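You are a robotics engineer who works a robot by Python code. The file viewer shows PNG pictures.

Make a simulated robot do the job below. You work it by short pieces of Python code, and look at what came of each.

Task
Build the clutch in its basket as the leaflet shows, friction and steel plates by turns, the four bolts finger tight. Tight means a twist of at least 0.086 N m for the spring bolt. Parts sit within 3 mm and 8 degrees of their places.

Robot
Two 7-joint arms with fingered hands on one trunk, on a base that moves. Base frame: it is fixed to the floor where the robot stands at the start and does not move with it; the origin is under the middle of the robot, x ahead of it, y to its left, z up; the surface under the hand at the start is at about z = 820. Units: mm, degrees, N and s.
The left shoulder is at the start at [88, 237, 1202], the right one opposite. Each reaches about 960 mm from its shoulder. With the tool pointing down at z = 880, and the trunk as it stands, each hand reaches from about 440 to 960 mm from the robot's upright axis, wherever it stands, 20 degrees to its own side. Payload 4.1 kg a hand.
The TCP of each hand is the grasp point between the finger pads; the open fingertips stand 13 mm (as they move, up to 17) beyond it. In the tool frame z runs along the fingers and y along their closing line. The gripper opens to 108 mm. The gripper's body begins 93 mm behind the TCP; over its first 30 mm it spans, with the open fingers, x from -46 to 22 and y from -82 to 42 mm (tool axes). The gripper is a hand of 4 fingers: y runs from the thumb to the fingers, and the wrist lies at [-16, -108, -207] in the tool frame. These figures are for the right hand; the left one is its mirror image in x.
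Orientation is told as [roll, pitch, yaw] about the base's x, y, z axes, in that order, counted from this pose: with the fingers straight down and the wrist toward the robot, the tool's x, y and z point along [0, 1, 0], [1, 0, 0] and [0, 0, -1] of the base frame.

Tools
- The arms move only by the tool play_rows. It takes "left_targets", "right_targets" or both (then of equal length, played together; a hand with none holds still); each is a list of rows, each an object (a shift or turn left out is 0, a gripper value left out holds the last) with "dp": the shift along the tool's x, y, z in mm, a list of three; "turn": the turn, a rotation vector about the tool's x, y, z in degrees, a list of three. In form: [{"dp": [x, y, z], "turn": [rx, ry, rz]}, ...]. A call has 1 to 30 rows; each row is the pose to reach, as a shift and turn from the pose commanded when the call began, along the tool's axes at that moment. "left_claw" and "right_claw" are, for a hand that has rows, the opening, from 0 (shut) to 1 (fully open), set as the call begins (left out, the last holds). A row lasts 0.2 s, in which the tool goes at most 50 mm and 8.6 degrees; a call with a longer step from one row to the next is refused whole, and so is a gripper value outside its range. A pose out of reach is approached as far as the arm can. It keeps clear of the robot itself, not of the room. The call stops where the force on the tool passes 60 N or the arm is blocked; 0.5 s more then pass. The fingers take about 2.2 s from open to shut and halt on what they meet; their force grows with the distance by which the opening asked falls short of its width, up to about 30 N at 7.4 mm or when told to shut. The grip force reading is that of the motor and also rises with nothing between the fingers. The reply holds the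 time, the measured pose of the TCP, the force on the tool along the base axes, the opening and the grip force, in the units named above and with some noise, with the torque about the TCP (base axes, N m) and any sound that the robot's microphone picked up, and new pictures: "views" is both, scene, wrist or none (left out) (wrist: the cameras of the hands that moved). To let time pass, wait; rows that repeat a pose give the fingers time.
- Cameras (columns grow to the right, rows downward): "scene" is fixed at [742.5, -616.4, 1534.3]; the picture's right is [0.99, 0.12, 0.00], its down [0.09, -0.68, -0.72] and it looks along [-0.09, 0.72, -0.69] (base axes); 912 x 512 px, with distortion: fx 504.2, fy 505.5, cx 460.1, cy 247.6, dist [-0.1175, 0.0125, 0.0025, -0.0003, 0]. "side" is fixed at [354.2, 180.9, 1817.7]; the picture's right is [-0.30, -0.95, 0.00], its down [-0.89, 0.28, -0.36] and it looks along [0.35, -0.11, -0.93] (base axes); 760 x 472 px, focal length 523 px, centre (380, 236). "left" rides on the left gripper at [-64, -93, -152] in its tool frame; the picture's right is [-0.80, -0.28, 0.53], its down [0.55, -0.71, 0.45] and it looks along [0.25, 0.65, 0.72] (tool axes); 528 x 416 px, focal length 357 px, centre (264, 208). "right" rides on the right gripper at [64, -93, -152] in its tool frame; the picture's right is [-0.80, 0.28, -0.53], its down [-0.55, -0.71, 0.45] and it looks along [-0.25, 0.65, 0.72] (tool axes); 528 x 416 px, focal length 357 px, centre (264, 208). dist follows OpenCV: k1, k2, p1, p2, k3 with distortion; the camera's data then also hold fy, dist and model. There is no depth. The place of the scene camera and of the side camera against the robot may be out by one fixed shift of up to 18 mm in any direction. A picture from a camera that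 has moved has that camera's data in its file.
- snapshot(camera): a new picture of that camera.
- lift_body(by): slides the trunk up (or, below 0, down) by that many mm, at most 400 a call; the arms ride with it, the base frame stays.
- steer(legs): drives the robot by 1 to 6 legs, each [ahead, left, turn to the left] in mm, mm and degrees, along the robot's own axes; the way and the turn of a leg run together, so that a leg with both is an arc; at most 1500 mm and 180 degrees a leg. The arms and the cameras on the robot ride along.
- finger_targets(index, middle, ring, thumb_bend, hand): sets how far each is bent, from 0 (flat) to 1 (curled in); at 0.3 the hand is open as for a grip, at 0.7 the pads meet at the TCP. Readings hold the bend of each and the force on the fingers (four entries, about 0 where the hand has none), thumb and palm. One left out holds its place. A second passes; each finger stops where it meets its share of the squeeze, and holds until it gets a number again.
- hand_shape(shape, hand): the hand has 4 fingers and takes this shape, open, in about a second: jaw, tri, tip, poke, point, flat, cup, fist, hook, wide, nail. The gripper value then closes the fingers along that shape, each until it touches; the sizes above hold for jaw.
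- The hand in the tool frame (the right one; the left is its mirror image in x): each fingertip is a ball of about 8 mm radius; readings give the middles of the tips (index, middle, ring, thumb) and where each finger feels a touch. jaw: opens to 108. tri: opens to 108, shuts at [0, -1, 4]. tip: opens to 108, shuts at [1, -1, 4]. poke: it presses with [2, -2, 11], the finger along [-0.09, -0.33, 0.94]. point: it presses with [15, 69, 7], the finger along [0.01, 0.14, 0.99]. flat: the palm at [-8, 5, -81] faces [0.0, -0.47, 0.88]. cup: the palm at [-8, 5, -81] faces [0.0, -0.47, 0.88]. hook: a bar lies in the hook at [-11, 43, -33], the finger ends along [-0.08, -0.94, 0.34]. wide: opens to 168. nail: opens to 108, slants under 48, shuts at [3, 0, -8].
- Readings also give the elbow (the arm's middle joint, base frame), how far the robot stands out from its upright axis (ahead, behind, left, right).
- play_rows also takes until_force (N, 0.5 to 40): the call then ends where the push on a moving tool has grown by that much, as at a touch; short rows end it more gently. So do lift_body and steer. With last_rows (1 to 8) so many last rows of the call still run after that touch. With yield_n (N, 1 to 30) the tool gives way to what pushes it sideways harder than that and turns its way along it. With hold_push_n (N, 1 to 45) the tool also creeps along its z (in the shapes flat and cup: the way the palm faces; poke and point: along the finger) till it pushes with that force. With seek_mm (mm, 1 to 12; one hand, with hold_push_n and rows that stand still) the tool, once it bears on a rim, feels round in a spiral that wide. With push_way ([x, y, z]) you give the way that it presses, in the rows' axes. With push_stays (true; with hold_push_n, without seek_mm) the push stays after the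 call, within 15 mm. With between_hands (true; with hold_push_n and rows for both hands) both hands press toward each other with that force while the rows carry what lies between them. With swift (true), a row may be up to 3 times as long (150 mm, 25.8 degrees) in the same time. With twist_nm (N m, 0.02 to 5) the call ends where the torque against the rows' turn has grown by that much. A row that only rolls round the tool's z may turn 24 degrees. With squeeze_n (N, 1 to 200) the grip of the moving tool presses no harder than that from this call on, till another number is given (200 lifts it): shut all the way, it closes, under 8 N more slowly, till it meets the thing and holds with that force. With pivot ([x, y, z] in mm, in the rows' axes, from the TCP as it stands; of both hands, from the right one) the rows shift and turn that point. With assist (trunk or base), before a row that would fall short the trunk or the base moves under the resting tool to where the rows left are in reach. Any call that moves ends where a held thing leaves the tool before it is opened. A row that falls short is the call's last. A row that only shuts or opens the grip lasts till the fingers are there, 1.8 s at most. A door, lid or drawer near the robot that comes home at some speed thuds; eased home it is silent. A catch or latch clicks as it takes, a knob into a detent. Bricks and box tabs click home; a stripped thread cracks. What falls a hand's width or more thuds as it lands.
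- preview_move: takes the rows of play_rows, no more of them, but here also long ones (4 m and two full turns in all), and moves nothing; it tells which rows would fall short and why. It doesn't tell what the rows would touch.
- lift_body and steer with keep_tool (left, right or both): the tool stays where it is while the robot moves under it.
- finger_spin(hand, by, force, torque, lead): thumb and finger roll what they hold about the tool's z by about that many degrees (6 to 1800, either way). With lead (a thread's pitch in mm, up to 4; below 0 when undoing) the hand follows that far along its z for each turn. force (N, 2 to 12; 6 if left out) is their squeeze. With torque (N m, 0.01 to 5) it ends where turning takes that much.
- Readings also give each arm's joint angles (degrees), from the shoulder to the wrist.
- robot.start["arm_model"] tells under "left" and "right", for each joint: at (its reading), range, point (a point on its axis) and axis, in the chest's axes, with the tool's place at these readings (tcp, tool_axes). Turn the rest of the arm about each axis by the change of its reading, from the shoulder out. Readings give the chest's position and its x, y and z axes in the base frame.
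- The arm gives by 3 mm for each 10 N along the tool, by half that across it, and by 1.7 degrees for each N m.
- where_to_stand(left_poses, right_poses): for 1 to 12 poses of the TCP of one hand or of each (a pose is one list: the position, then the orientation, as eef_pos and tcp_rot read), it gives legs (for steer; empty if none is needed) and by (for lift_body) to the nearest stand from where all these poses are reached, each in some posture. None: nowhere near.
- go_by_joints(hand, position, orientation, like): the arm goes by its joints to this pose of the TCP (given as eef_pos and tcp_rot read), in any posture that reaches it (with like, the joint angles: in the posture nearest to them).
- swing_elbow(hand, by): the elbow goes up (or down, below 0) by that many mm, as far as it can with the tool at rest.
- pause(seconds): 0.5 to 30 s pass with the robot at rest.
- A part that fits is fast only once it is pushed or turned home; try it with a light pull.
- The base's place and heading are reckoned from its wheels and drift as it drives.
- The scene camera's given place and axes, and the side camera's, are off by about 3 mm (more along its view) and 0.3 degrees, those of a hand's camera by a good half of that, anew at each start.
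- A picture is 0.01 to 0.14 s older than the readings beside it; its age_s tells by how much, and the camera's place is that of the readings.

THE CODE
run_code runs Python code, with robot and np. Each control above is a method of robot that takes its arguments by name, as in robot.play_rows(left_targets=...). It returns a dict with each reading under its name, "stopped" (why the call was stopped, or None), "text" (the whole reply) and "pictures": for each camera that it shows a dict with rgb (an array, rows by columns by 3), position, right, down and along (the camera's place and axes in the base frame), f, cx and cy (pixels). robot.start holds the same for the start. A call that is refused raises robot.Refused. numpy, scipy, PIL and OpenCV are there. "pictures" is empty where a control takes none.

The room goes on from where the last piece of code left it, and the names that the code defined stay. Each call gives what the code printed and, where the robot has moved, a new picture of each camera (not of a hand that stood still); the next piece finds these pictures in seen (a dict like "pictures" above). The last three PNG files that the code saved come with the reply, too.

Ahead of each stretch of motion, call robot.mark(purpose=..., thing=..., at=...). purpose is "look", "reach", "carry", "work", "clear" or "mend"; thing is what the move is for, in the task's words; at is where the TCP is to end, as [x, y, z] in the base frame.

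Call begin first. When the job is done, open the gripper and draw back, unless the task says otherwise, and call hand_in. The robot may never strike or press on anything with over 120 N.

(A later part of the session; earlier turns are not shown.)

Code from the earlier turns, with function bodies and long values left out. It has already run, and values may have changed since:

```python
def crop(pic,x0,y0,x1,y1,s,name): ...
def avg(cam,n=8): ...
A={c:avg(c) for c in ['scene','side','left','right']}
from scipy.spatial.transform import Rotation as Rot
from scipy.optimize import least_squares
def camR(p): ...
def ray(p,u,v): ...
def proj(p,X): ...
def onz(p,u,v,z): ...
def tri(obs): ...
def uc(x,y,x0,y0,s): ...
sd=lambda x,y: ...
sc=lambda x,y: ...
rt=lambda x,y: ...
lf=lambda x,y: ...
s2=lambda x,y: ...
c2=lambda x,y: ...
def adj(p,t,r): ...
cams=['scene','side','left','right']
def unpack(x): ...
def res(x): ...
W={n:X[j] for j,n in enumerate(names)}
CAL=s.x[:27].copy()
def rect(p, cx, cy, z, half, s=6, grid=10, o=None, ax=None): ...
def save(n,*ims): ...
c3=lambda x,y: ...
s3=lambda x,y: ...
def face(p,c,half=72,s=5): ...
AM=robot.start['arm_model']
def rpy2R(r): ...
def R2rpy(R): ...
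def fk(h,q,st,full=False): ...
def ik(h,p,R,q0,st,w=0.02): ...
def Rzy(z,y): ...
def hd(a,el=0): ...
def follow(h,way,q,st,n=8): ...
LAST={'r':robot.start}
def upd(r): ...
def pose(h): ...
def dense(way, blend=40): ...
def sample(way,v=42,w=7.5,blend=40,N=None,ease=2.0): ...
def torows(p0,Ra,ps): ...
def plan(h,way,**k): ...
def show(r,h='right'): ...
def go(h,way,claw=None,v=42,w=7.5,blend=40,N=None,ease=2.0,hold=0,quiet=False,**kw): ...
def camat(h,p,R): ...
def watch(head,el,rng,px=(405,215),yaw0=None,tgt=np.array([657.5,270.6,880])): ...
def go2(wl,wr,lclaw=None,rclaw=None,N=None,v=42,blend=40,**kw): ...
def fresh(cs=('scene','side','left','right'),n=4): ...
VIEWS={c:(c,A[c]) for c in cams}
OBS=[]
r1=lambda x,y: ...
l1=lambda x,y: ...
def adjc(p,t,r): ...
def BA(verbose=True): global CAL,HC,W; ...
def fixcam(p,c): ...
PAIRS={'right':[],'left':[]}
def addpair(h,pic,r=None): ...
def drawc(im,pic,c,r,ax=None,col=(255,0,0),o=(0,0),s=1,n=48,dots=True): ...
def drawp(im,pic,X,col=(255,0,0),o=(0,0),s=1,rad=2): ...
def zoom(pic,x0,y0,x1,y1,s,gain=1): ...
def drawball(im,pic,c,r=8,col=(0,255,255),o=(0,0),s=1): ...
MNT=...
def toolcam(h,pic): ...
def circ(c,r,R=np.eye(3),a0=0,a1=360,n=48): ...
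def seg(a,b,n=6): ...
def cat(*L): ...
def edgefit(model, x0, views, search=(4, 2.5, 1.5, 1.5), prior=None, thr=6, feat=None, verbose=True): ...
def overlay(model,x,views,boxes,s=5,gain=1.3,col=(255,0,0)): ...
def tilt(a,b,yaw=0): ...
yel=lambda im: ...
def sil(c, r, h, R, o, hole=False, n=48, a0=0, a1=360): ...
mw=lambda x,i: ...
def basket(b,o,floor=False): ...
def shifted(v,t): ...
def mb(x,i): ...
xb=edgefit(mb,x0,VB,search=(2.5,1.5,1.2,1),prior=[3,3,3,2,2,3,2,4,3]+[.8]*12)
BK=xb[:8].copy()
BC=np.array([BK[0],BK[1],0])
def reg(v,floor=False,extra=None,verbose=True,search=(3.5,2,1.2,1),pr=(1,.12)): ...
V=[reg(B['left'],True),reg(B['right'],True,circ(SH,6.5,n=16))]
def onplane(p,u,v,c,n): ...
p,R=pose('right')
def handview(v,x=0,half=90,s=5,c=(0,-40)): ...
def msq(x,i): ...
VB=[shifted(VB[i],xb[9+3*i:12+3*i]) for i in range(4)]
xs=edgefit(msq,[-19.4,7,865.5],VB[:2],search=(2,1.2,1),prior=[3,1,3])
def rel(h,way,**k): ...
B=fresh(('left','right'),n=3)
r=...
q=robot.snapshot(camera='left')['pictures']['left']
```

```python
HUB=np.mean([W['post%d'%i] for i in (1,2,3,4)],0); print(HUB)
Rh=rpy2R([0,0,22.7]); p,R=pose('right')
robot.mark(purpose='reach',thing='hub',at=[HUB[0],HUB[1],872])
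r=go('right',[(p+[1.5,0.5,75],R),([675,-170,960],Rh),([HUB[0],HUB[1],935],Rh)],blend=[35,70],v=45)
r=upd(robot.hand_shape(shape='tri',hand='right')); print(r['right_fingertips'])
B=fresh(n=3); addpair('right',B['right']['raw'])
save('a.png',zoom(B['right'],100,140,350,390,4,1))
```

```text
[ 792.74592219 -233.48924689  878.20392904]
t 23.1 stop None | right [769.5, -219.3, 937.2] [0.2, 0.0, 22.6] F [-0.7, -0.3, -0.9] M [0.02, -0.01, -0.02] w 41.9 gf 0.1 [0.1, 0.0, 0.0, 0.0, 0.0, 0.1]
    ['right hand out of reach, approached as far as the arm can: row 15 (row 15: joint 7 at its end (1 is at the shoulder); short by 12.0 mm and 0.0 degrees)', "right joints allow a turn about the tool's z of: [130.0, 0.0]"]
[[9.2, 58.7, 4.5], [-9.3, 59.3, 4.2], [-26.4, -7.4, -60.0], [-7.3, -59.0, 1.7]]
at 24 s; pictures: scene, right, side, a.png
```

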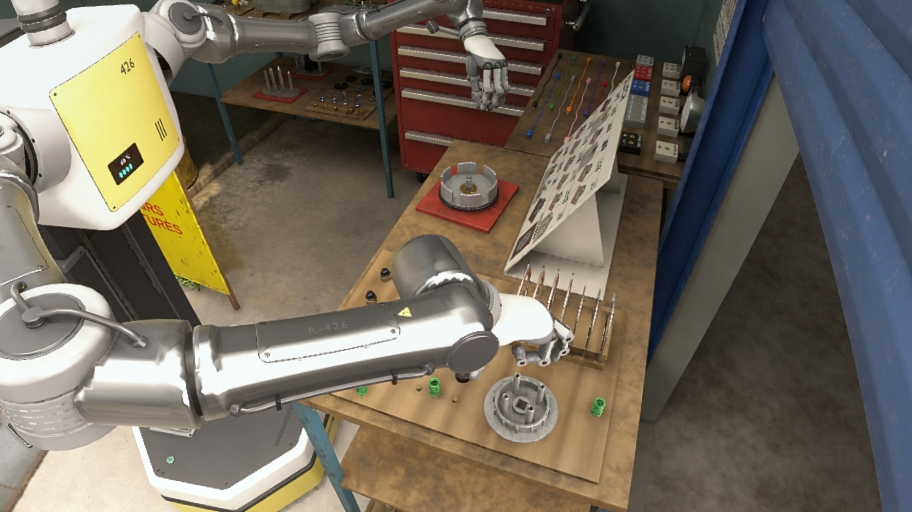

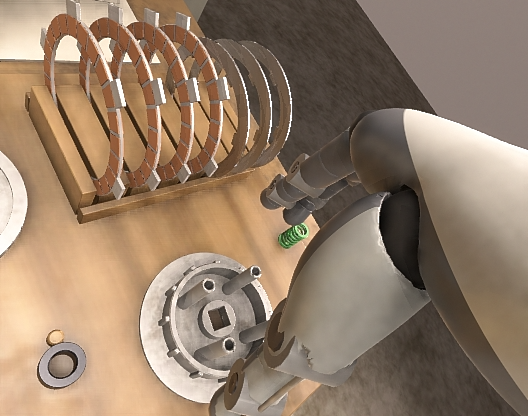

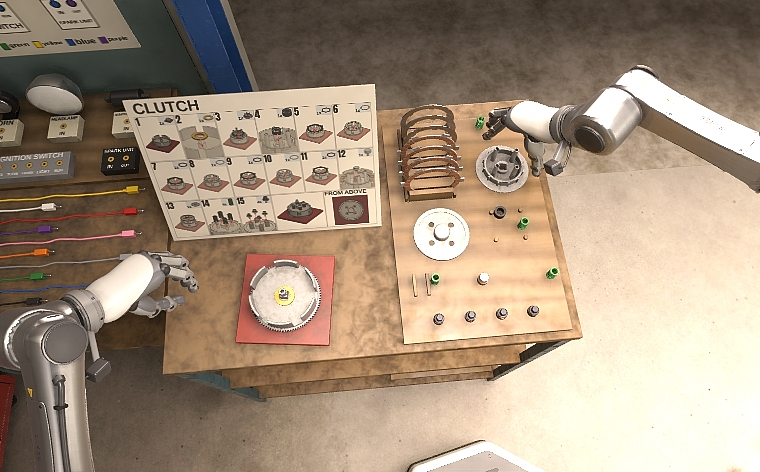

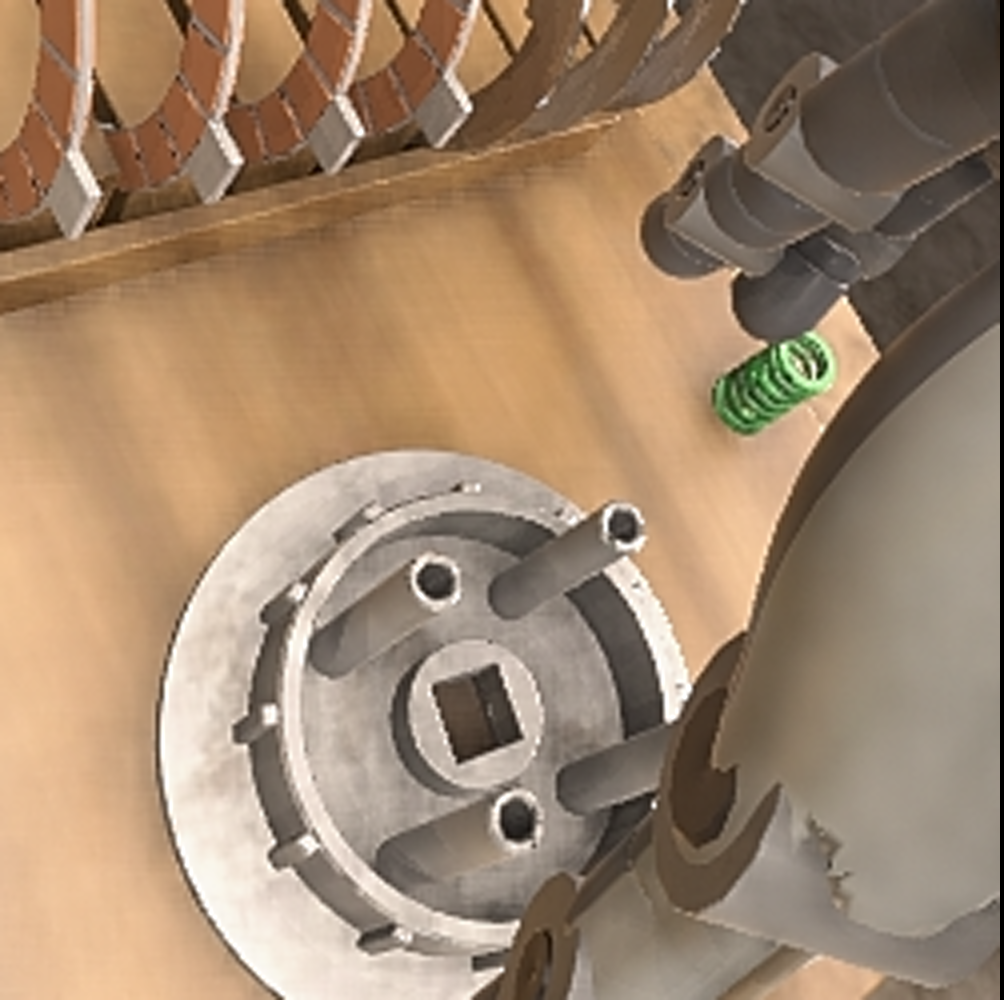

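```python
r=LAST['r']; print(r['right_joint angles'],r['right_elbow'])
def manifold(h,p,R,q0,st,zs):
    lo,hi=np.array(AM[h]['range']).T
    for z in zs:
        def f(q):
            pp,RR,P=fk(h,q,st,True); return np.r_[pp-p,np.degrees(Rot.from_matrix(RR@R.T).as_rotvec())*3,0.3*(P[3][2]-z)]
        s=least_squares(f,q0); print(z,s.x.round(),np.linalg.norm(s.fun).round(1))
manifold('right',np.array([792.7,-233.5,872]),Rh,np.array(r['right_joint angles']),r,[1000,1050,1100,1150,1200,1250])
p,R=pose('right')
for yaw in (22.7,-67.3):
    rows=plan('right',[([HUB[0],HUB[1],915],rpy2R([0,0,yaw])),([HUB[0],HUB[1],872],rpy2R([0,0,yaw]))]); print(yaw,robot.preview_move(right_targets=rows)['text'])
# hub model: x = cx,cy,z0(bottom),yaw,tiltx,tilty
HG=dict(rf=56.2,tf=3,rd=40.5,rdi=37,hd=19,rp=28,hp=50,pr=4.5,hb=12,rb=13,sq=7.25)
def hubm(x,o,g=None,parts='fdpb'):
    g=g or HG; R=tilt(x[4],x[5],x[3]); c=np.array(x[:3]); up=R[:,2]; L=[]
    if 'f' in parts: L.append(sil(c+up*g['tf'],g['rf'],g['tf'],R,o,n=60))
    if 'd' in parts: L+=[circ(c+up*g['hd'],g['rdi'],R,n=40)]
    if 'p' in parts:
        for k in range(4):
            pc=c+R@hd(45+90*k)*g['rp']+up*g['hp']; L+=[circ(pc,g['pr'],R,n=10),circ(pc,g.get('ph',3),R,n=10)]
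    if 'b' in parts:
        cs=[c+R@hd(45+90*k)*g['sq']*2**.5+up*g['hb'] for k in range(4)]
        L+=[seg(cs[k],cs[(k+1)%4],4) for k in range(4)]+[circ(c+up*g['hb'],g['rb'],R,n=16)]
    return cat(*L)
VH=[B['right'],fixcam(A['right'],'right'),fixcam(A['scene'],'scene'),fixcam(A['side'],'side')]
keys=list(HG)
def mh(x,i):
    X,T=hubm([x[0],x[1],829,x[2],0,0],VH[i]['position'],dict(zip(keys,x[3:3+len(keys)]))); return X-x[14+3*i:17+3*i],T
x0=[792.7,-233.5,-22.3]+[HG[k] for k in keys]+[0]*12
xh=edgefit(mh,x0,VH,search=(3,2,1.2,1),prior=[3,3,3]+[1,1,1,1,3,1,3,.5,3,1,.5]+[.8]*12)
print(dict(zip(keys,xh[3:14].round(2))))
ims=overlay(mh,xh,VH[:2],[(130,240,290,410),(115,210,210,305)],6); save('a.png',*ims)
```

```text
[74.9, 55.5, -77.2, 69.2, -92.0, 43.4, -171.8] [398.8, -463.0, 1206.0]
1000 [  47.   26.   -4.   60. -141.   71. -199.] 0.0
1050 [  52.   37.  -28.   58. -122.   61. -190.] 0.0
1100 [  59.   44.  -50.   57. -107.   51. -185.] 0.0
1150 [  67.   49.  -72.   57.  -91.   41. -183.] 0.0
1200 [  78.   50.  -97.   58.  -72.   30. -185.] 0.0
1250 [  89.   48. -124.   62.  -38.   17. -200.] 0.0
22.7 right hand would fall short: row 1, 2, 3, 4 (row 1: joint 7 at its end (1 is at the shoulder); short by 11.0 mm and 0.0 degrees; another posture of the arm reaches the last pose; with assist the robot looks for a place from which the rows are in reach)
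right fingertips at the last pose, as now bent (base frame): [[842.0, -204.0, 868.0], [849.0, -221.0, 869.0], [794.0, -263.0, 933.0], [740.0, -264.0, 871.0]]
-67.3 every row is in reach
right fingertips at the last pose, as now bent (base frame): [[822.0, -285.0, 868.0], [806.0, -293.0, 869.0], [763.0, -238.0, 933.0], [762.0, -183.0, 871.0]]
fit [ 792.93 -233.46  -22.3    56.01    0.57   40.5    37.16   16.85   28.16   46.73    2.87    9.24   13.86    7.46    1.21   -0.24   -1.66   -0.09    0.21
   -2.47    0.1    -1.28   -0.23   -0.97    1.03   -0.02] n [175, 210, 209, 209] med 0.12
{'rf': np.float64(56.01), 'tf': np.float64(0.57), 'rd': np.float64(40.5), 'rdi': np.float64(37.16), 'hd': np.float64(16.85), 'rp': np.float64(28.16), 'hp': np.float64(46.73), 'pr': np.float64(2.87), 'hb': np.float64(9.24), 'rb': np.float64(13.86), 'sq': np.float64(7.46)}
at 24 s; pictures: scene, side, a.png
```

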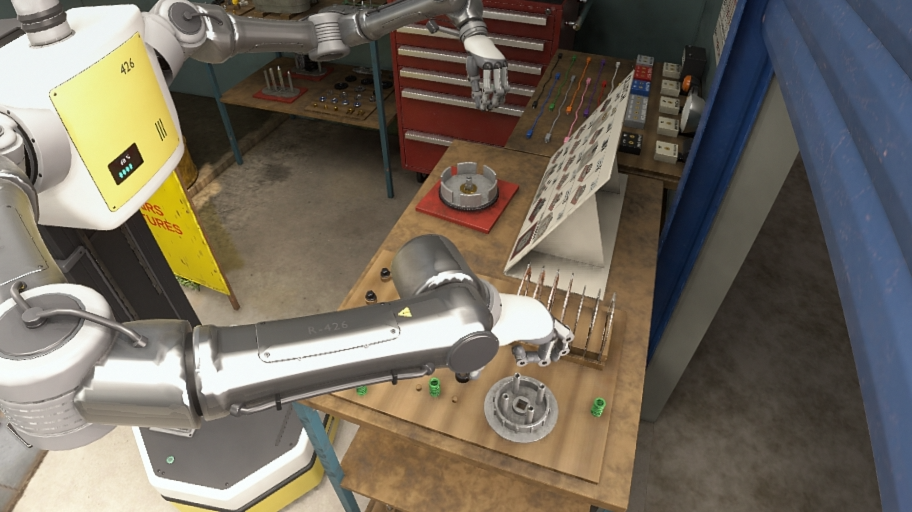

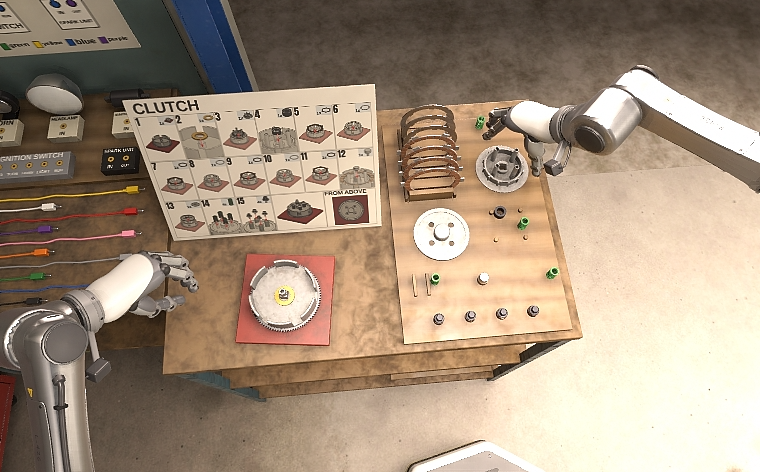

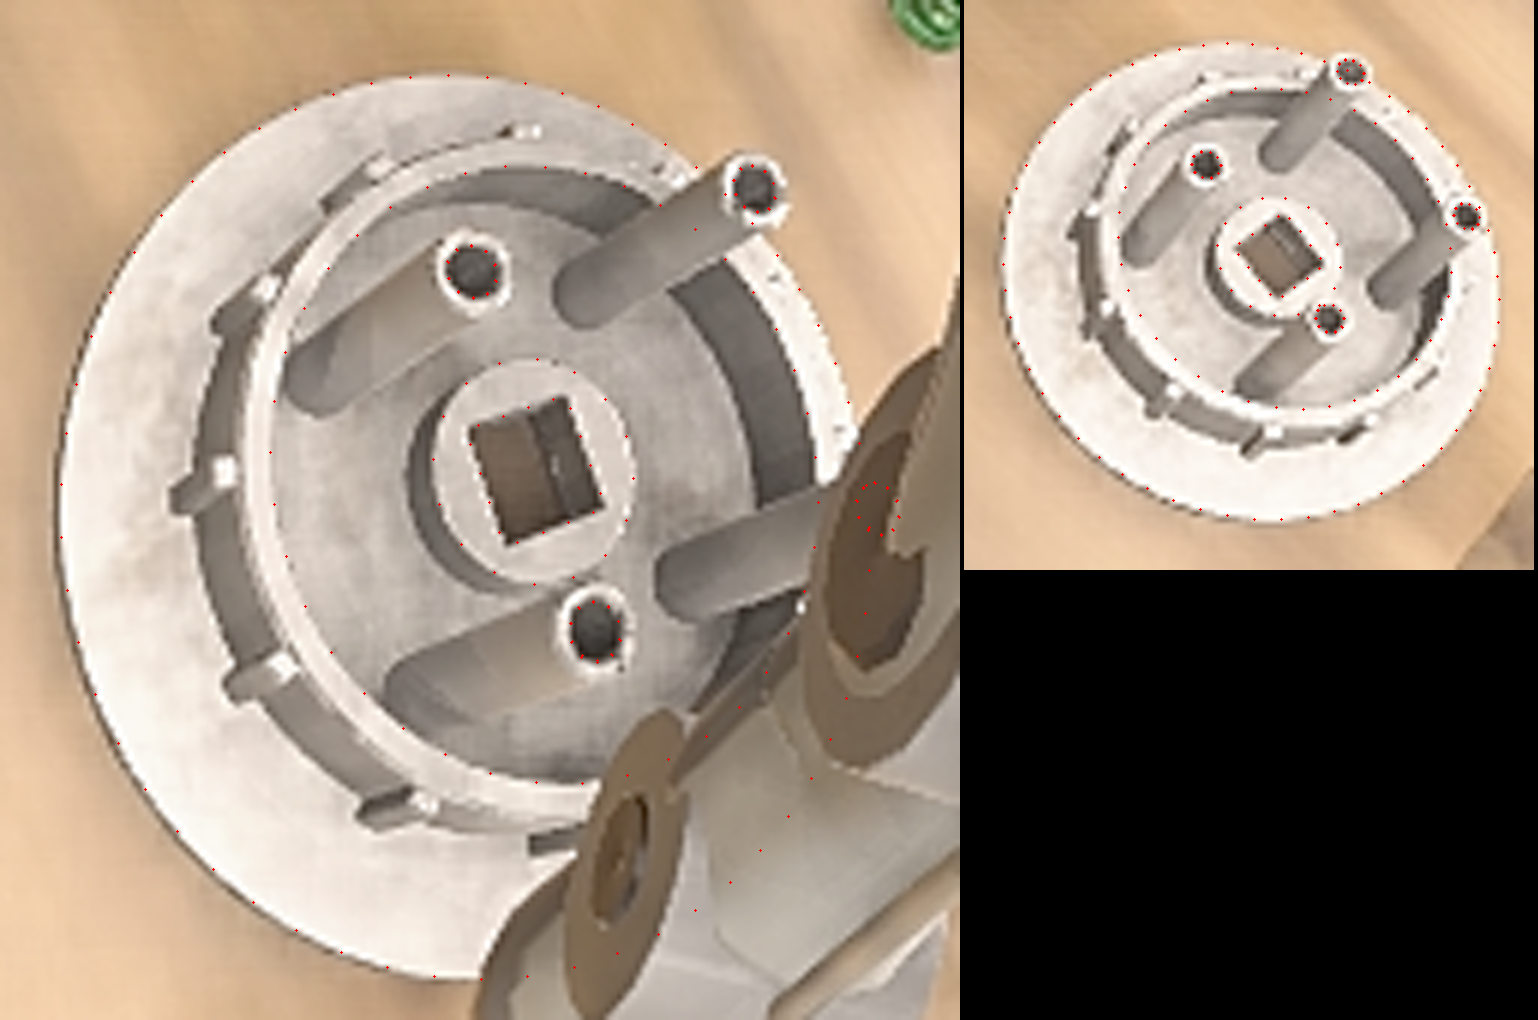

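```python
vr=shifted(VH[0],xh[14:17])
for xy in [(225,470),(283,665),(427,805),(267,287),(380,168),(527,130)]:
    X=onz(vr,*uc(*xy,130,240,6),845.9)-[xh[0],xh[1],0]; print(np.hypot(*X[:2]).round(1),((np.degrees(np.arctan2(X[1],X[0]))-xh[2])%30).round(1),end=' | ')
HG=dict(rf=56.0,tf=3,rd=40.5,rdi=37.1,hd=19.3,rp=28.1,hp=49.2,pr=4.5,ph=2.9,hb=11.7,rb=13.9,sq=7.45)
HUB=np.array([792.8,-233.5,0]); Rh=rpy2R([0,0,-69.8]); tg=HUB-Rh@[-1.6,1.5,0]
rows=plan('right',[(tg+[0,0,905],Rh),(tg+[0,0,892],Rh)],blend=8); print(robot.preview_move(right_targets=rows)['text'])
r=go('right',[(tg+[0,0,905],Rh),(tg+[0,0,892],Rh)],blend=8,claw=0.72); print(r['right_fingertips'],r['right_joint angles'])
pr=avg('right',3); addpair('right',pr); tc=toolcam('right',pr); pr=fixcam(pr,'right')
xh2=edgefit(lambda x,i:hubm([*x[:4],0,0],pr['position']),[792.8,-233.5,828.6,-22.3],[pr],prior=[3,3,1.5,3])
save('a.png',*overlay(lambda x,i:hubm([*x[:4],0,0],pr['position']),xh2,[pr],[(120,180,370,416)],4))
```

```text
42.5 14.8 | 42.4 14.8 | 42.7 15.2 | 42.2 15.0 | 42.0 15.4 | 42.0 15.3 | every row is in reach
right fingertips at the last pose, as now bent (base frame): [[821.0, -284.0, 888.0], [804.0, -291.0, 889.0], [764.0, -235.0, 953.0], [766.0, -180.0, 891.0]]
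t 28.1 stop None | right [793.2, -233.3, 892.2] [-0.1, 0.1, -69.9] F [-0.6, 0.0, -0.2] M [-0.01, 0.02, -0.05] w 79.1 gf 0.0 [0.1, 0.0, 0.1, 0.0, 0.0, 0.1]
    ["right joints allow a turn about the tool's z of: [20.0, -80.0]"]
[[9.2, 46.3, 4.4], [-9.7, 45.6, 3.8], [-26.7, -6.9, -60.3], [-4.9, -47.4, 3.0]] [83.5, 32.0, -85.7, 45.5, -117.9, 86.1, -76.4]
fit [ 792.99 -234.53  824.07  -20.87] n [107] med 0.49
at 28 s; pictures: scene, right, side, a.png
```

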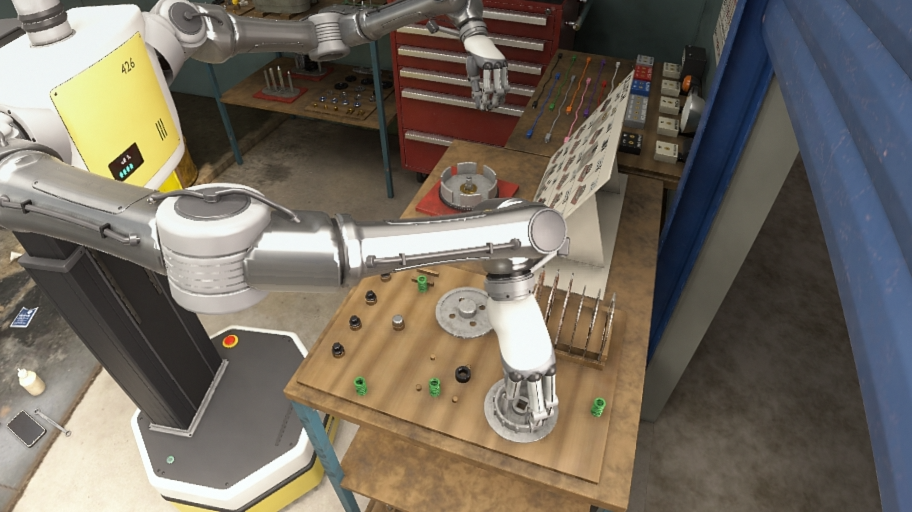

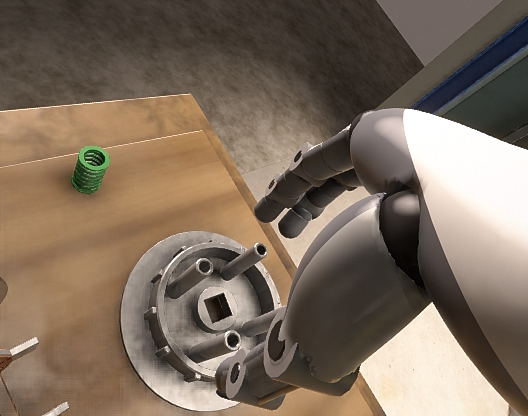

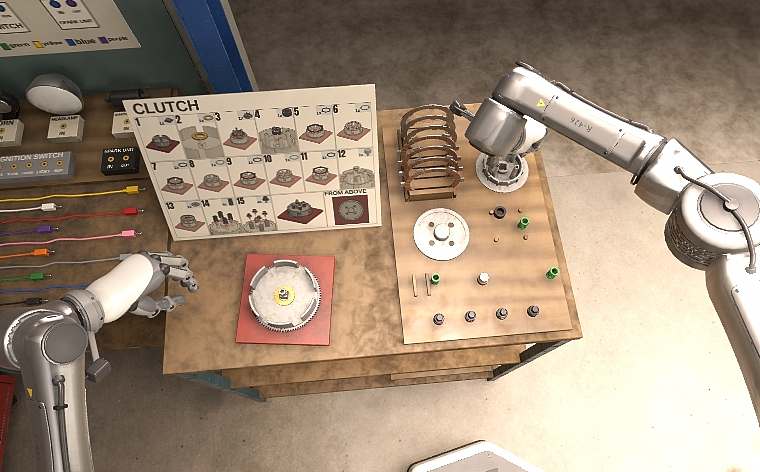

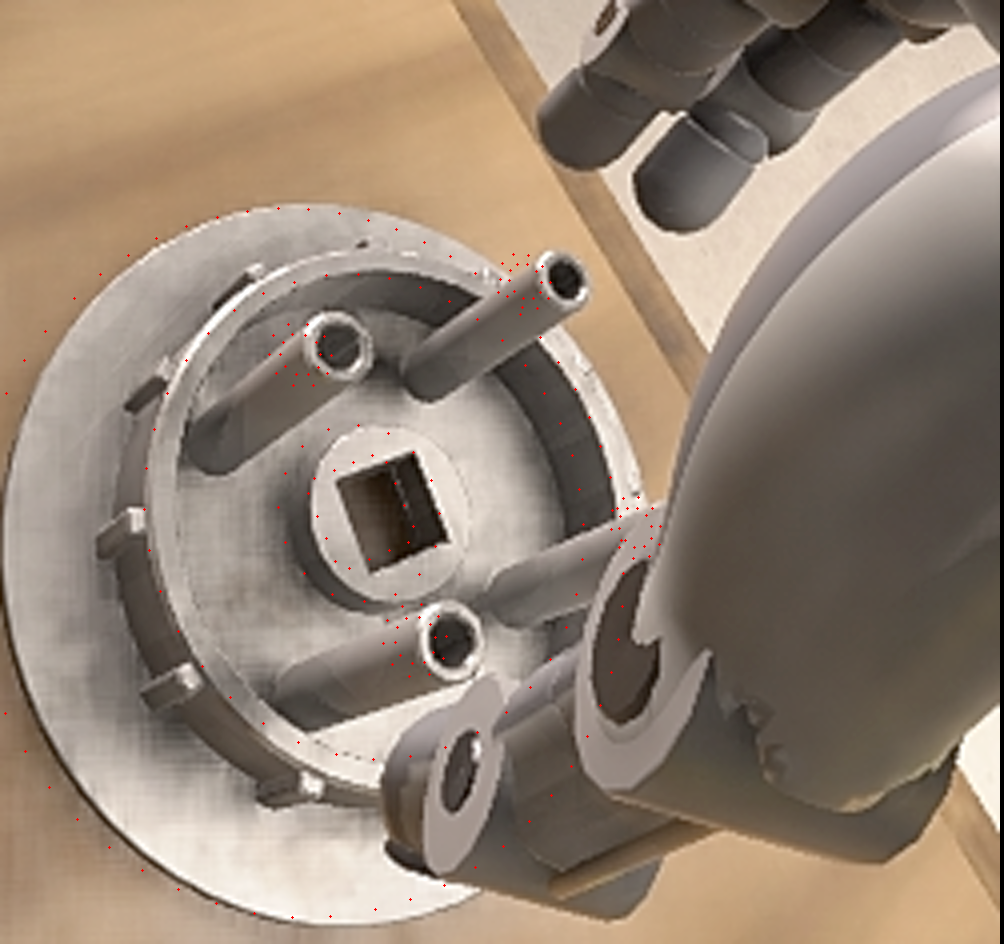

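```python
VIEWS['r2']=('right',B['right']['raw']); VIEWS['r3']=('right',pr['raw'])
r2=lambda x,y:uc(x,y,130,240,6); r3=lambda x,y:uc(x,y,120,180,4)
for n,xy in dict(post1=(755,189),post4=(474,270),post3=(596,630)).items(): OBS.append(('r2',n,*r2(*xy),0.3))
OBS.append(('r2','sprA',*uc(803,364,100,140,4),0.5))
for n,xy in dict(post2=(563,279),post1=(338,346),post4=(451,642)).items(): OBS.append(('r3',n,*r3(*xy),0.3))
save('a.png',zoom(pr,60,80,220,210,7))
for n in ['post1','post2','post4','sprA','tablecorner','boardcorner']: print(n,proj(pr,W[n]).round(1))
print([np.round(r3(*xy),1) for xy in [(338,346),(563,279),(451,642)]])
for h in PAIRS:
    print(h,np.array([R.T@(cp-p) for p,R,cp,cR in PAIRS[h]]).round(1))
```

```text
post1 [[196.8 265.9]]
post2 [[256.2 248.4]]
post4 [[225.8 339.1]]
sprA [[ 87.1 157.2]]
tablecorner [[184.9  92.4]]
boardcorner [[198.4 129.9]]
[array([204.1, 266.1]), array([260.4, 249.4]), array([232.4, 340.1])]
right [[  64.3  -91.6 -151.5]
 [  65.8  -92.2 -150.3]
 [  63.5  -92.7 -151.2]
 [  64.6  -92.8 -152.2]
 [  65.4  -93.  -152.8]
 [  65.5  -93.4 -151.5]
 [  64.1  -91.2 -151.2]
 [  63.8  -92.2 -152.8]]
left [[ -64.4  -92.3 -150.9]
 [ -64.1  -91.1 -151.7]]
at 28 s; pictures: a.png
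```

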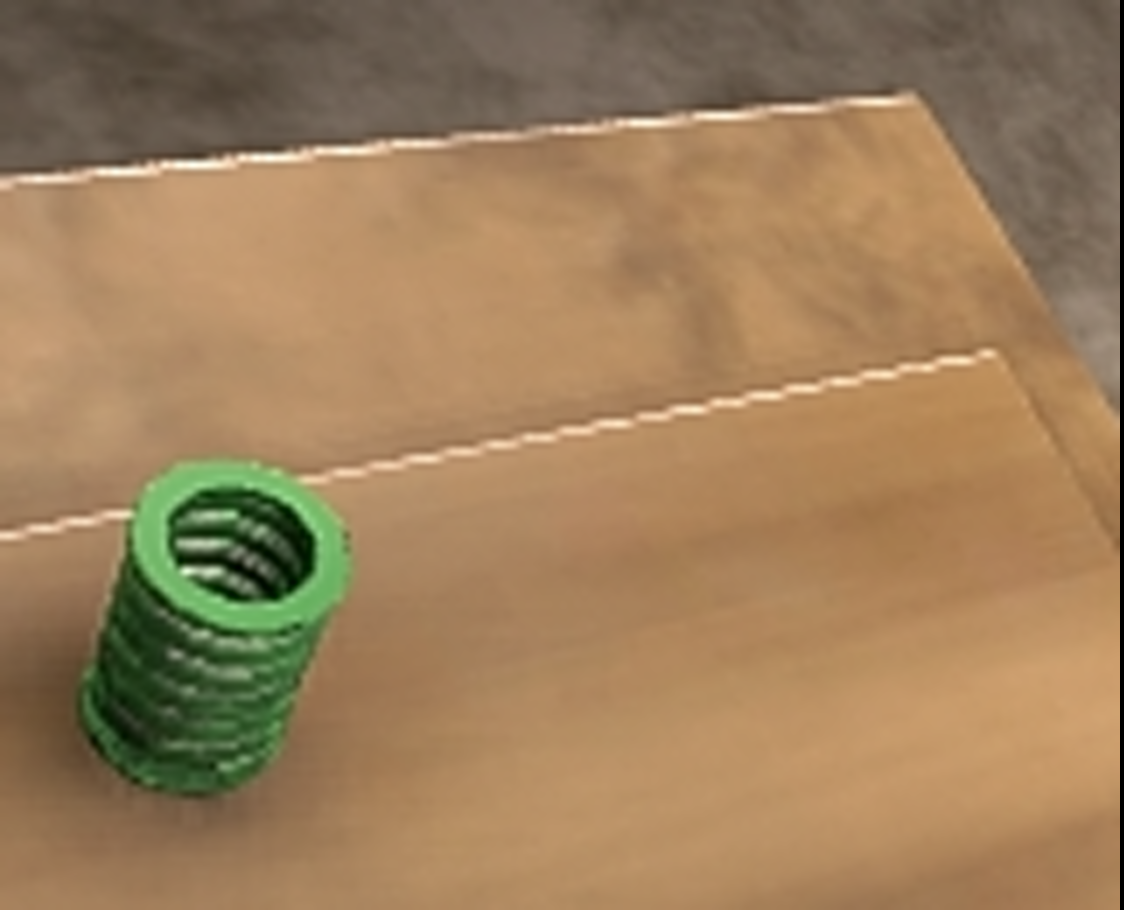

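```python
for n,xy in dict(sprA=(241,546),tablecorner=(915,95),boardcorner=(996,353)).items(): OBS.append(('r3',n,*uc(*xy,60,80,7),0.5))
# close view of the basket from the washer step
VIEWS['r4']=('right',VB[2]['raw']); r4=lambda x,y:uc(x,y,100,175,5); OBS.append(('r4','shaft',*r4(780,577),0.4))
OBS+= [('r4','f7',*r4(480,103),0.7),('r4','f8',*r4(249,361),0.7),('r4','f1',*r4(627,78),0.7)]
def BA(verbose=True,pv=(0.45,0.05)):
    global CAL,W,PV
    nm=sorted({o[1] for o in OBS}); hv=[v for v in VIEWS if VIEWS[v][0] in('left','right')]
    X0=np.array([W[n] if n in W else tri([(fixcam(VIEWS[o[0]][1],VIEWS[o[0]][0]),o[2],o[3]) for o in OBS if o[1]==n])[0] for n in nm])
    by={v:[o for o in OBS if o[0]==v] for v in VIEWS}; k0=27+6*len(hv)
    ix={v:np.array([nm.index(o[1]) for o in by[v]]) for v in VIEWS}; uv={v:np.array([o[2:5] for o in by[v]]) for v in VIEWS}
    def cam(x,v):
        c,p=VIEWS[v]; i=cams.index(c)
        if i<2: return adj(p,x[3+6*i:6+6*i]+x[:3],x[6+6*i:9+6*i])
        j=27+6*hv.index(v); return adj(adjc(p,x[3+6*i:6+6*i],x[6+6*i:9+6*i]),x[j:j+3],x[j+3:j+6])
    def res(x):
        X=x[k0:].reshape(-1,3); r=[x[:3]/9,(x[27:k0].reshape(-1,2,3)/np.array(pv)[None,:,None]).ravel()]
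        for i in range(4): r+= [x[3+6*i:6+6*i]/(2.5 if i<2 else 1.5),x[6+6*i:9+6*i]/(0.25 if i<2 else 0.17)]
        for v in VIEWS:
            if len(by[v]):
                e=((proj(cam(x,v),X[ix[v]])-uv[v][:,:2])/uv[v][:,2:]).ravel(); r.append(np.sign(e)*np.sqrt(2*(np.sqrt(1+e*e)-1)+1e-12))
        return np.concatenate(r)
    s=least_squares(res,np.r_[CAL,np.zeros(k0-27),X0.ravel()]); CAL=s.x[:27].copy(); X=s.x[k0:].reshape(-1,3)
    for j,n in enumerate(nm): W[n]=X[j]
    PV={v:s.x[27+6*j:33+6*j] for j,v in enumerate(hv)}
    if verbose:
        print(CAL[:3].round(2)); print(CAL[3:].reshape(4,6).round(2))
        for v in VIEWS:
            if len(by[v]):
                e=proj(cam(s.x,v),X[ix[v]])-uv[v][:,:2]; print(v,'rms',np.sqrt((e**2).mean()).round(2),PV.get(v,np.zeros(1)).round(2),[(o[1],ee.round(1).tolist()) for o,ee in zip(by[v],e) if np.abs(ee).max()>1.2])
BA()
for n in ['post1','post2','post3','post4','shaft','washer','nut','sprA','tablecorner','boardcorner']: print(n,W[n].round(1))
```

```text
[ 3.89 -1.5  -5.3 ]
[[-0.16  0.32 -1.09 -0.3   0.11 -0.23]
 [ 0.46 -0.43  0.68 -0.25  0.03  0.01]
 [ 1.18  1.33 -1.96 -0.13  0.09 -0.08]
 [-0.4   0.94 -1.47 -0.07  0.2   0.04]]
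scene rms 0.19 [0.] []
side rms 0.21 [0.] []
left rms 0.33 [ 0.06  0.1   0.    0.01 -0.01  0.  ] []
right rms 0.2 [-0.32  0.18 -0.26  0.01  0.04  0.01] []
r1 rms 0.37 [-0.17 -0.12  0.09 -0.01 -0.02 -0.02] []
l1 rms 0.42 [-0.31  0.11 -0.03  0.    0.02 -0.  ] []
r2 rms 0.65 [ 0.18  0.05  0.31 -0.   -0.03  0.01] [('sprA', [1.0, -1.5])]
r3 rms 0.18 [ 0.37  0.03 -0.3   0.01 -0.    0.02] []
r4 rms 52.56 [ 0.18 -0.34  0.21 -0.01 -0.02 -0.03] [('shaft', [-3.8, -0.1]), ('f7', [82.0, 16.5]), ('f8', [69.9, -54.2]), ('f1', [74.7, 41.1])]
post1 [ 816.1 -223.2  878.9]
post2 [ 801.  -259.7  879.3]
post3 [ 764.3 -244.6  879.1]
post4 [ 779.2 -207.8  879.4]
shaft [655.2 269.  880.5]
washer [ 604.7 -189.2  831.9]
nut [ 696.3 -189.2  842.9]
sprA [ 904.5 -227.8  857.4]
tablecorner [ 940.8 -365.   821.3]
boardcorner [ 901.  -335.9  830.7]
at 28 s; pictures: none, as the robot has not moved
```

```python
OBS=[o for o in OBS if not(o[0]=='r4' and o[1]!='shaft')]
vv=fixcam(VIEWS['r4'][1],'right')
for n in ['f1','f2','f3','f4','f5','f6','f7','f8','redFL','shaft']: print(n,((proj(vv,W[n])[0]+.5-[100,175])*5).round())
```

```text
f1 [1005.  285.]
f2 [1159.  584.]
f3 [1176.  743.]
f4 [1066. 1073.]
f5 [ 934. 1181.]
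f6 [ 547. 1180.]
f7 [895. 187.]
f8 [604.  92.]
redFL [772.   9.]
shaft [766. 578.]
at 28 s; pictures: none, as the robot has not moved
```

```python
OBS+= [('r4','f8',*r4(627,78),0.8),('r4','f4',*r4(1092,1082),0.8),('r4','f6',*r4(566,1172),0.8),('r4','redFL',*r4(796,3),0.8)]
BA(pv=(0.6,0.07))
for n in ['post1','post2','post3','post4','shaft','washer','nut','sprA','tablecorner','boardcorner']: print(n,W[n].round(1))
MNT['right']=(np.array([64.5,-92.5,-151.7]),MNT['right'][1])
def toolview(h,pic,p=None,R=None):
    # picture placed by the given (or last read) tool pose and the calibrated mount
    if p is None: p,R=pose(h)
    t=toolcam(h,pic); q=dict(t); q['position']=p+R@t['position']
    for k in ['right','down','along']: q[k]=R@t[k]
    return q
pv_=toolview('right',pr); p,R=pose('right')
def ptfit(model,x0,obs,prior):
    s=least_squares(lambda x:np.r_[np.concatenate([(proj(v,model(x)[j])[0]-uv)/.4 for v,j,uv in obs]),(x-x0)/np.array(prior)],x0); return s.x
posts=lambda x:np.array([np.array(x[:3])+tilt(x[4],x[5],x[3])@(hd(45+90*k)*HG['rp']+[0,0,HG['hp']]) for k in range(4)])
x0=np.array([790,-233.5,829.5,-22.3,0,0])
x1=ptfit(posts,x0,[(pv_,0,r3(338,346)),(pv_,3,r3(563,279)),(pv_,1,r3(451,642))],[5,5,1,3,.2,.2]); print(x1)
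m=lambda x,i:hubm(x,pv_['position'])
xh2=edgefit(m,x1,[pv_],prior=[3,3,1.5,3,.2,.2]); print('hub in tool',R.T@(xh2[:3]-p))
im=overlay(m,xh2,[pv_],[(120,180,370,416)],4)[0]
for t in np.array(LAST['r']['right_fingertips'])[[0,1,3]]: drawball(im,pv_,p+R@t,o=(120,180),s=4)
save('a.png',im)
```

```text
[ 4.72 -3.48 -7.1 ]
[[-0.42  0.33 -1.72 -0.08  0.11 -0.22]
 [ 0.79 -0.6   1.17 -0.12  0.02 -0.03]
 [ 0.73  0.31 -1.62  0.02  0.13  0.1 ]
 [-0.97  0.98 -0.6  -0.04  0.16 -0.01]]
scene rms 0.19 [0.] []
side rms 0.22 [0.] []
left rms 0.25 [-0.24 -0.01 -0.   -0.    0.02 -0.01] []
right rms 0.19 [-0.18  0.13 -0.27  0.01  0.03 -0.01] []
r1 rms 0.36 [-0.03 -0.21  0.28 -0.01 -0.04 -0.04] []
l1 rms 0.29 [-0.09 -0.04  0.12 -0.01 -0.   -0.01] []
r2 rms 0.6 [ 0.29 -0.08  0.55 -0.01 -0.05  0.  ] [('sprA', [0.9, -1.4])]
r3 rms 0.14 [ 0.28  0.29 -0.48  0.03  0.01  0.02] []
r4 rms 0.58 [-0.05 -0.05 -0.16 -0.    0.02  0.02] []
post1 [ 816.5 -222.8  878.4]
post2 [ 801.4 -259.3  878.5]
post3 [ 764.8 -244.2  878.5]
post4 [ 779.7 -207.5  878.8]
shaft [655.3 268.9 881.7]
washer [ 605.1 -188.9  831.6]
nut [ 696.7 -188.8  842.5]
sprA [ 904.6 -227.3  857. ]
tablecorner [ 941.1 -364.4  820.4]
boardcorner [ 901.4 -335.3  829.9]
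[ 790.89002171 -232.87418518  829.09338403  -22.13558405    0.05523752   -0.00932246]
fit [ 790.76 -233.48  828.32  -22.69    0.09    0.25] n [177] med 0.27
hub in tool [-2.24555498 -0.55989387 63.88914238]
at 28 s; pictures: a.png
```

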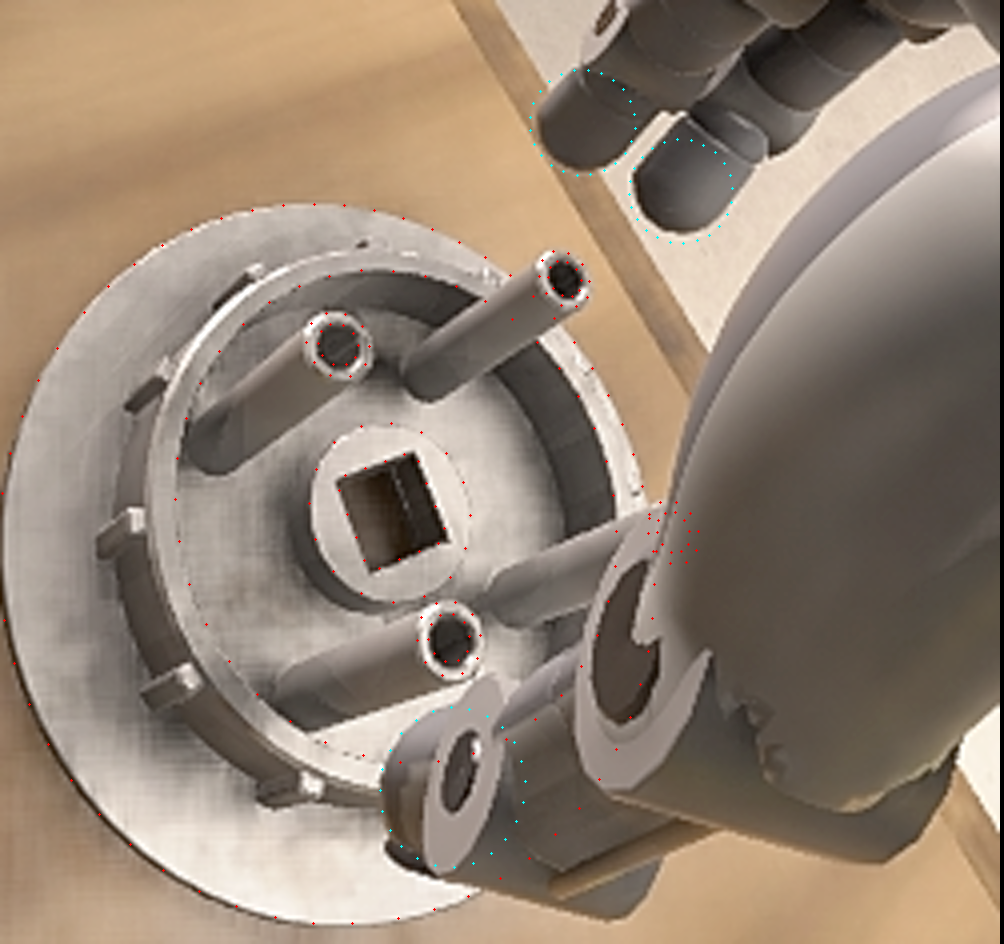

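```python
def trows(h,L,**k):
    rows=[{'dp':list(map(float,l[:3])),'turn':list(map(float,l[3:])) if len(l)>3 else [0,0,0]} for l in L]
    a={h+'_targets':rows}
    if 'claw' in k: a[h+'_claw']=float(k.pop('claw'))
    a.update(k); r=upd(robot.play_rows(**a)); show(r,h); return r
r=trows('right',[[-.4,-1.2,5],[-.5,-1.6,13],[-.5,-1.6,20],[-.5,-1.6,23]])
r=trows('right',[[0,0,0]],claw=0,squeeze_n=12); print(r['right_fingertips'])
pr=avg('right',3); save('a.png',zoom(pr,120,160,370,416,4,1.2))
```

```text
t 29.2 stop None | right [791.9, -232.5, 870.3] [-0.2, 0.0, -69.8] F [0.6, -0.7, 0.3] M [0.02, -0.01, 0.01] w 79.1 gf 0.0 [0.0, 0.0, 0.1, 0.0, 0.1, 0.0]
    ["right joints allow a turn about the tool's z of: [20.0, -80.0]"]
t 30.9 stop None | right [791.9, -232.3, 870.2] [-0.2, 0.0, -69.8] F [-1.1, 0.1, 0.0] M [-0.01, -0.01, 0.03] w 42.2 gf 11.6 [0.1, 0.1, 0.0, 0.1, 0.4, 0.1]
    ["right joints allow a turn about the tool's z of: [20.0, -80.0]"]
[[9.2, 24.5, 3.4], [-10.2, 25.4, 3.6], [-26.6, -7.1, -65.1], [-2.7, -25.0, 1.5]]
at 31 s; pictures: scene, right, side, a.png
```

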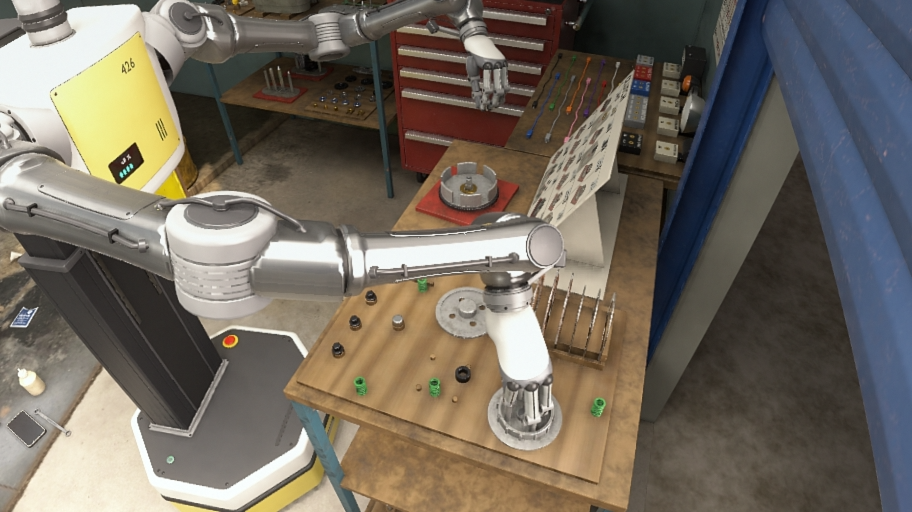

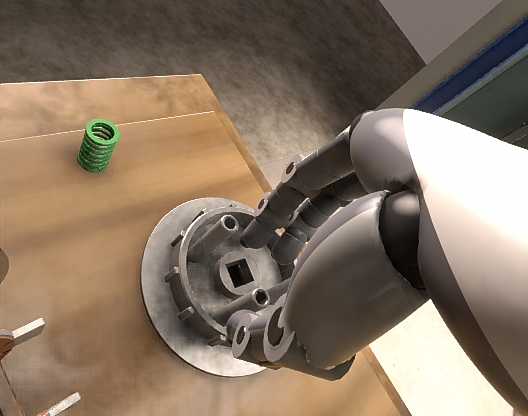

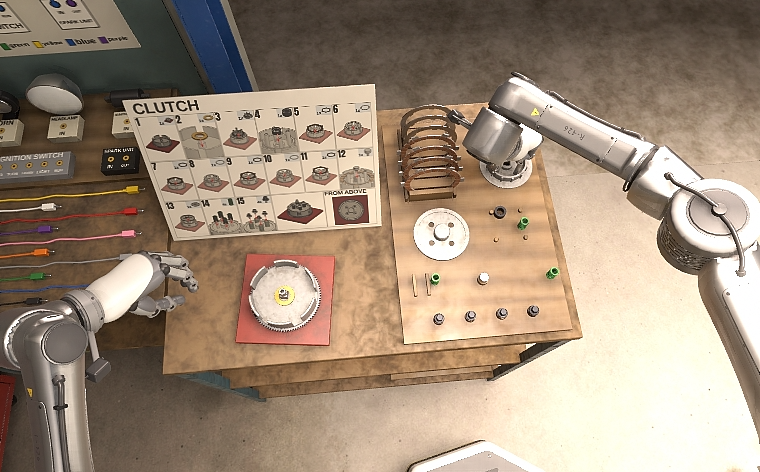

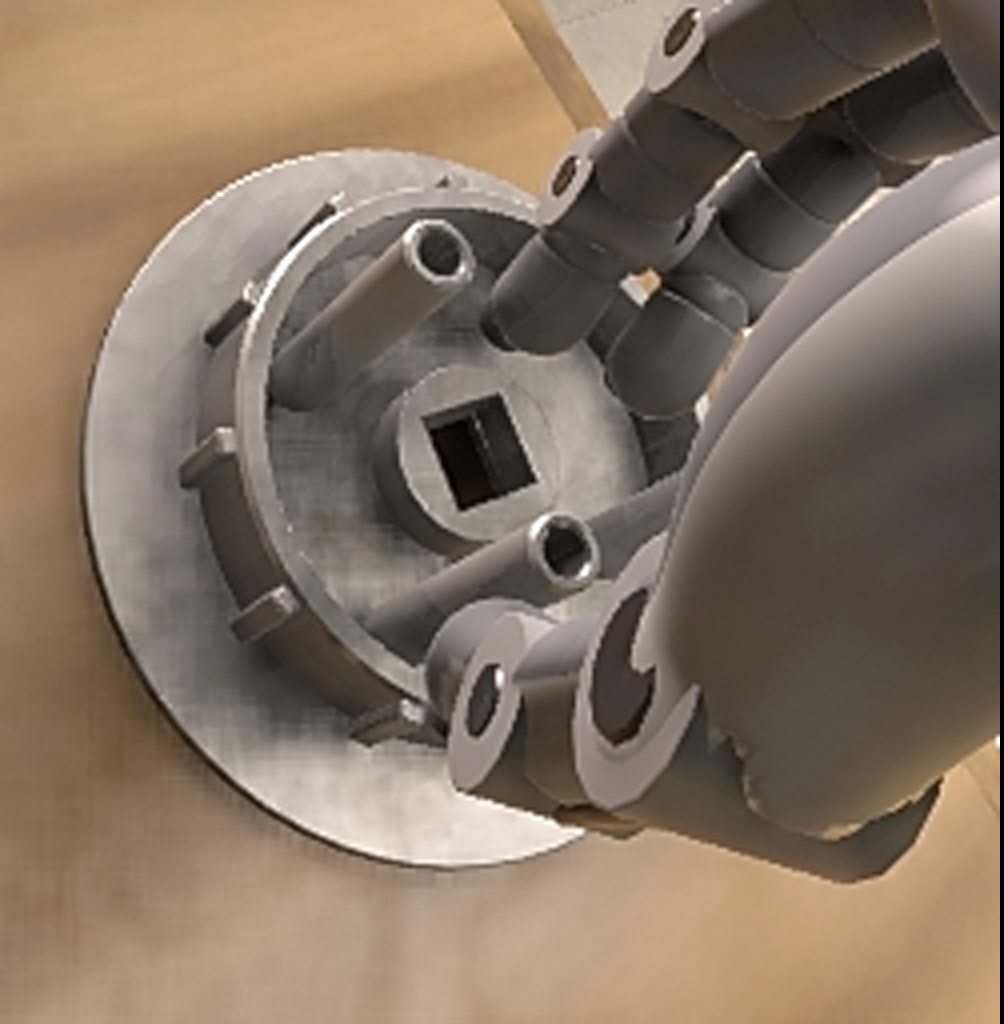

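```python
robot.mark(purpose='mend',thing='hub',at=[797,-247,870])
r=trows('right',[[0,0,-6],[0,3,-16],[0,10,-26],[0,14,-28]],claw=0.42)
r=upd(robot.hand_shape(shape='tip',hand='right')); print(r['right_fingertips'])
pr=avg('right',3); addpair('right',pr); pv_=toolview('right',pr); p,R=pose('right')
save('a.png',zoom(pr,100,160,370,416,4,1.2))
```

```text
t 32.1 stop None | right [797.2, -246.1, 898.3] [-0.2, 0.0, -69.8] F [0.6, 0.3, 0.1] M [0.01, -0.01, 0.01] w 44.9 gf 0.0 [0.0, 0.0, 0.0, 0.0, 0.0, 0.0]
    ["right joints allow a turn about the tool's z of: [20.0, -80.0]"]
[[0.8, 60.0, 2.8], [-10.2, -3.8, -46.8], [-27.3, -7.6, -58.7], [-7.2, -61.3, 2.8]]
at 33 s; pictures: scene, right, side, a.png
```

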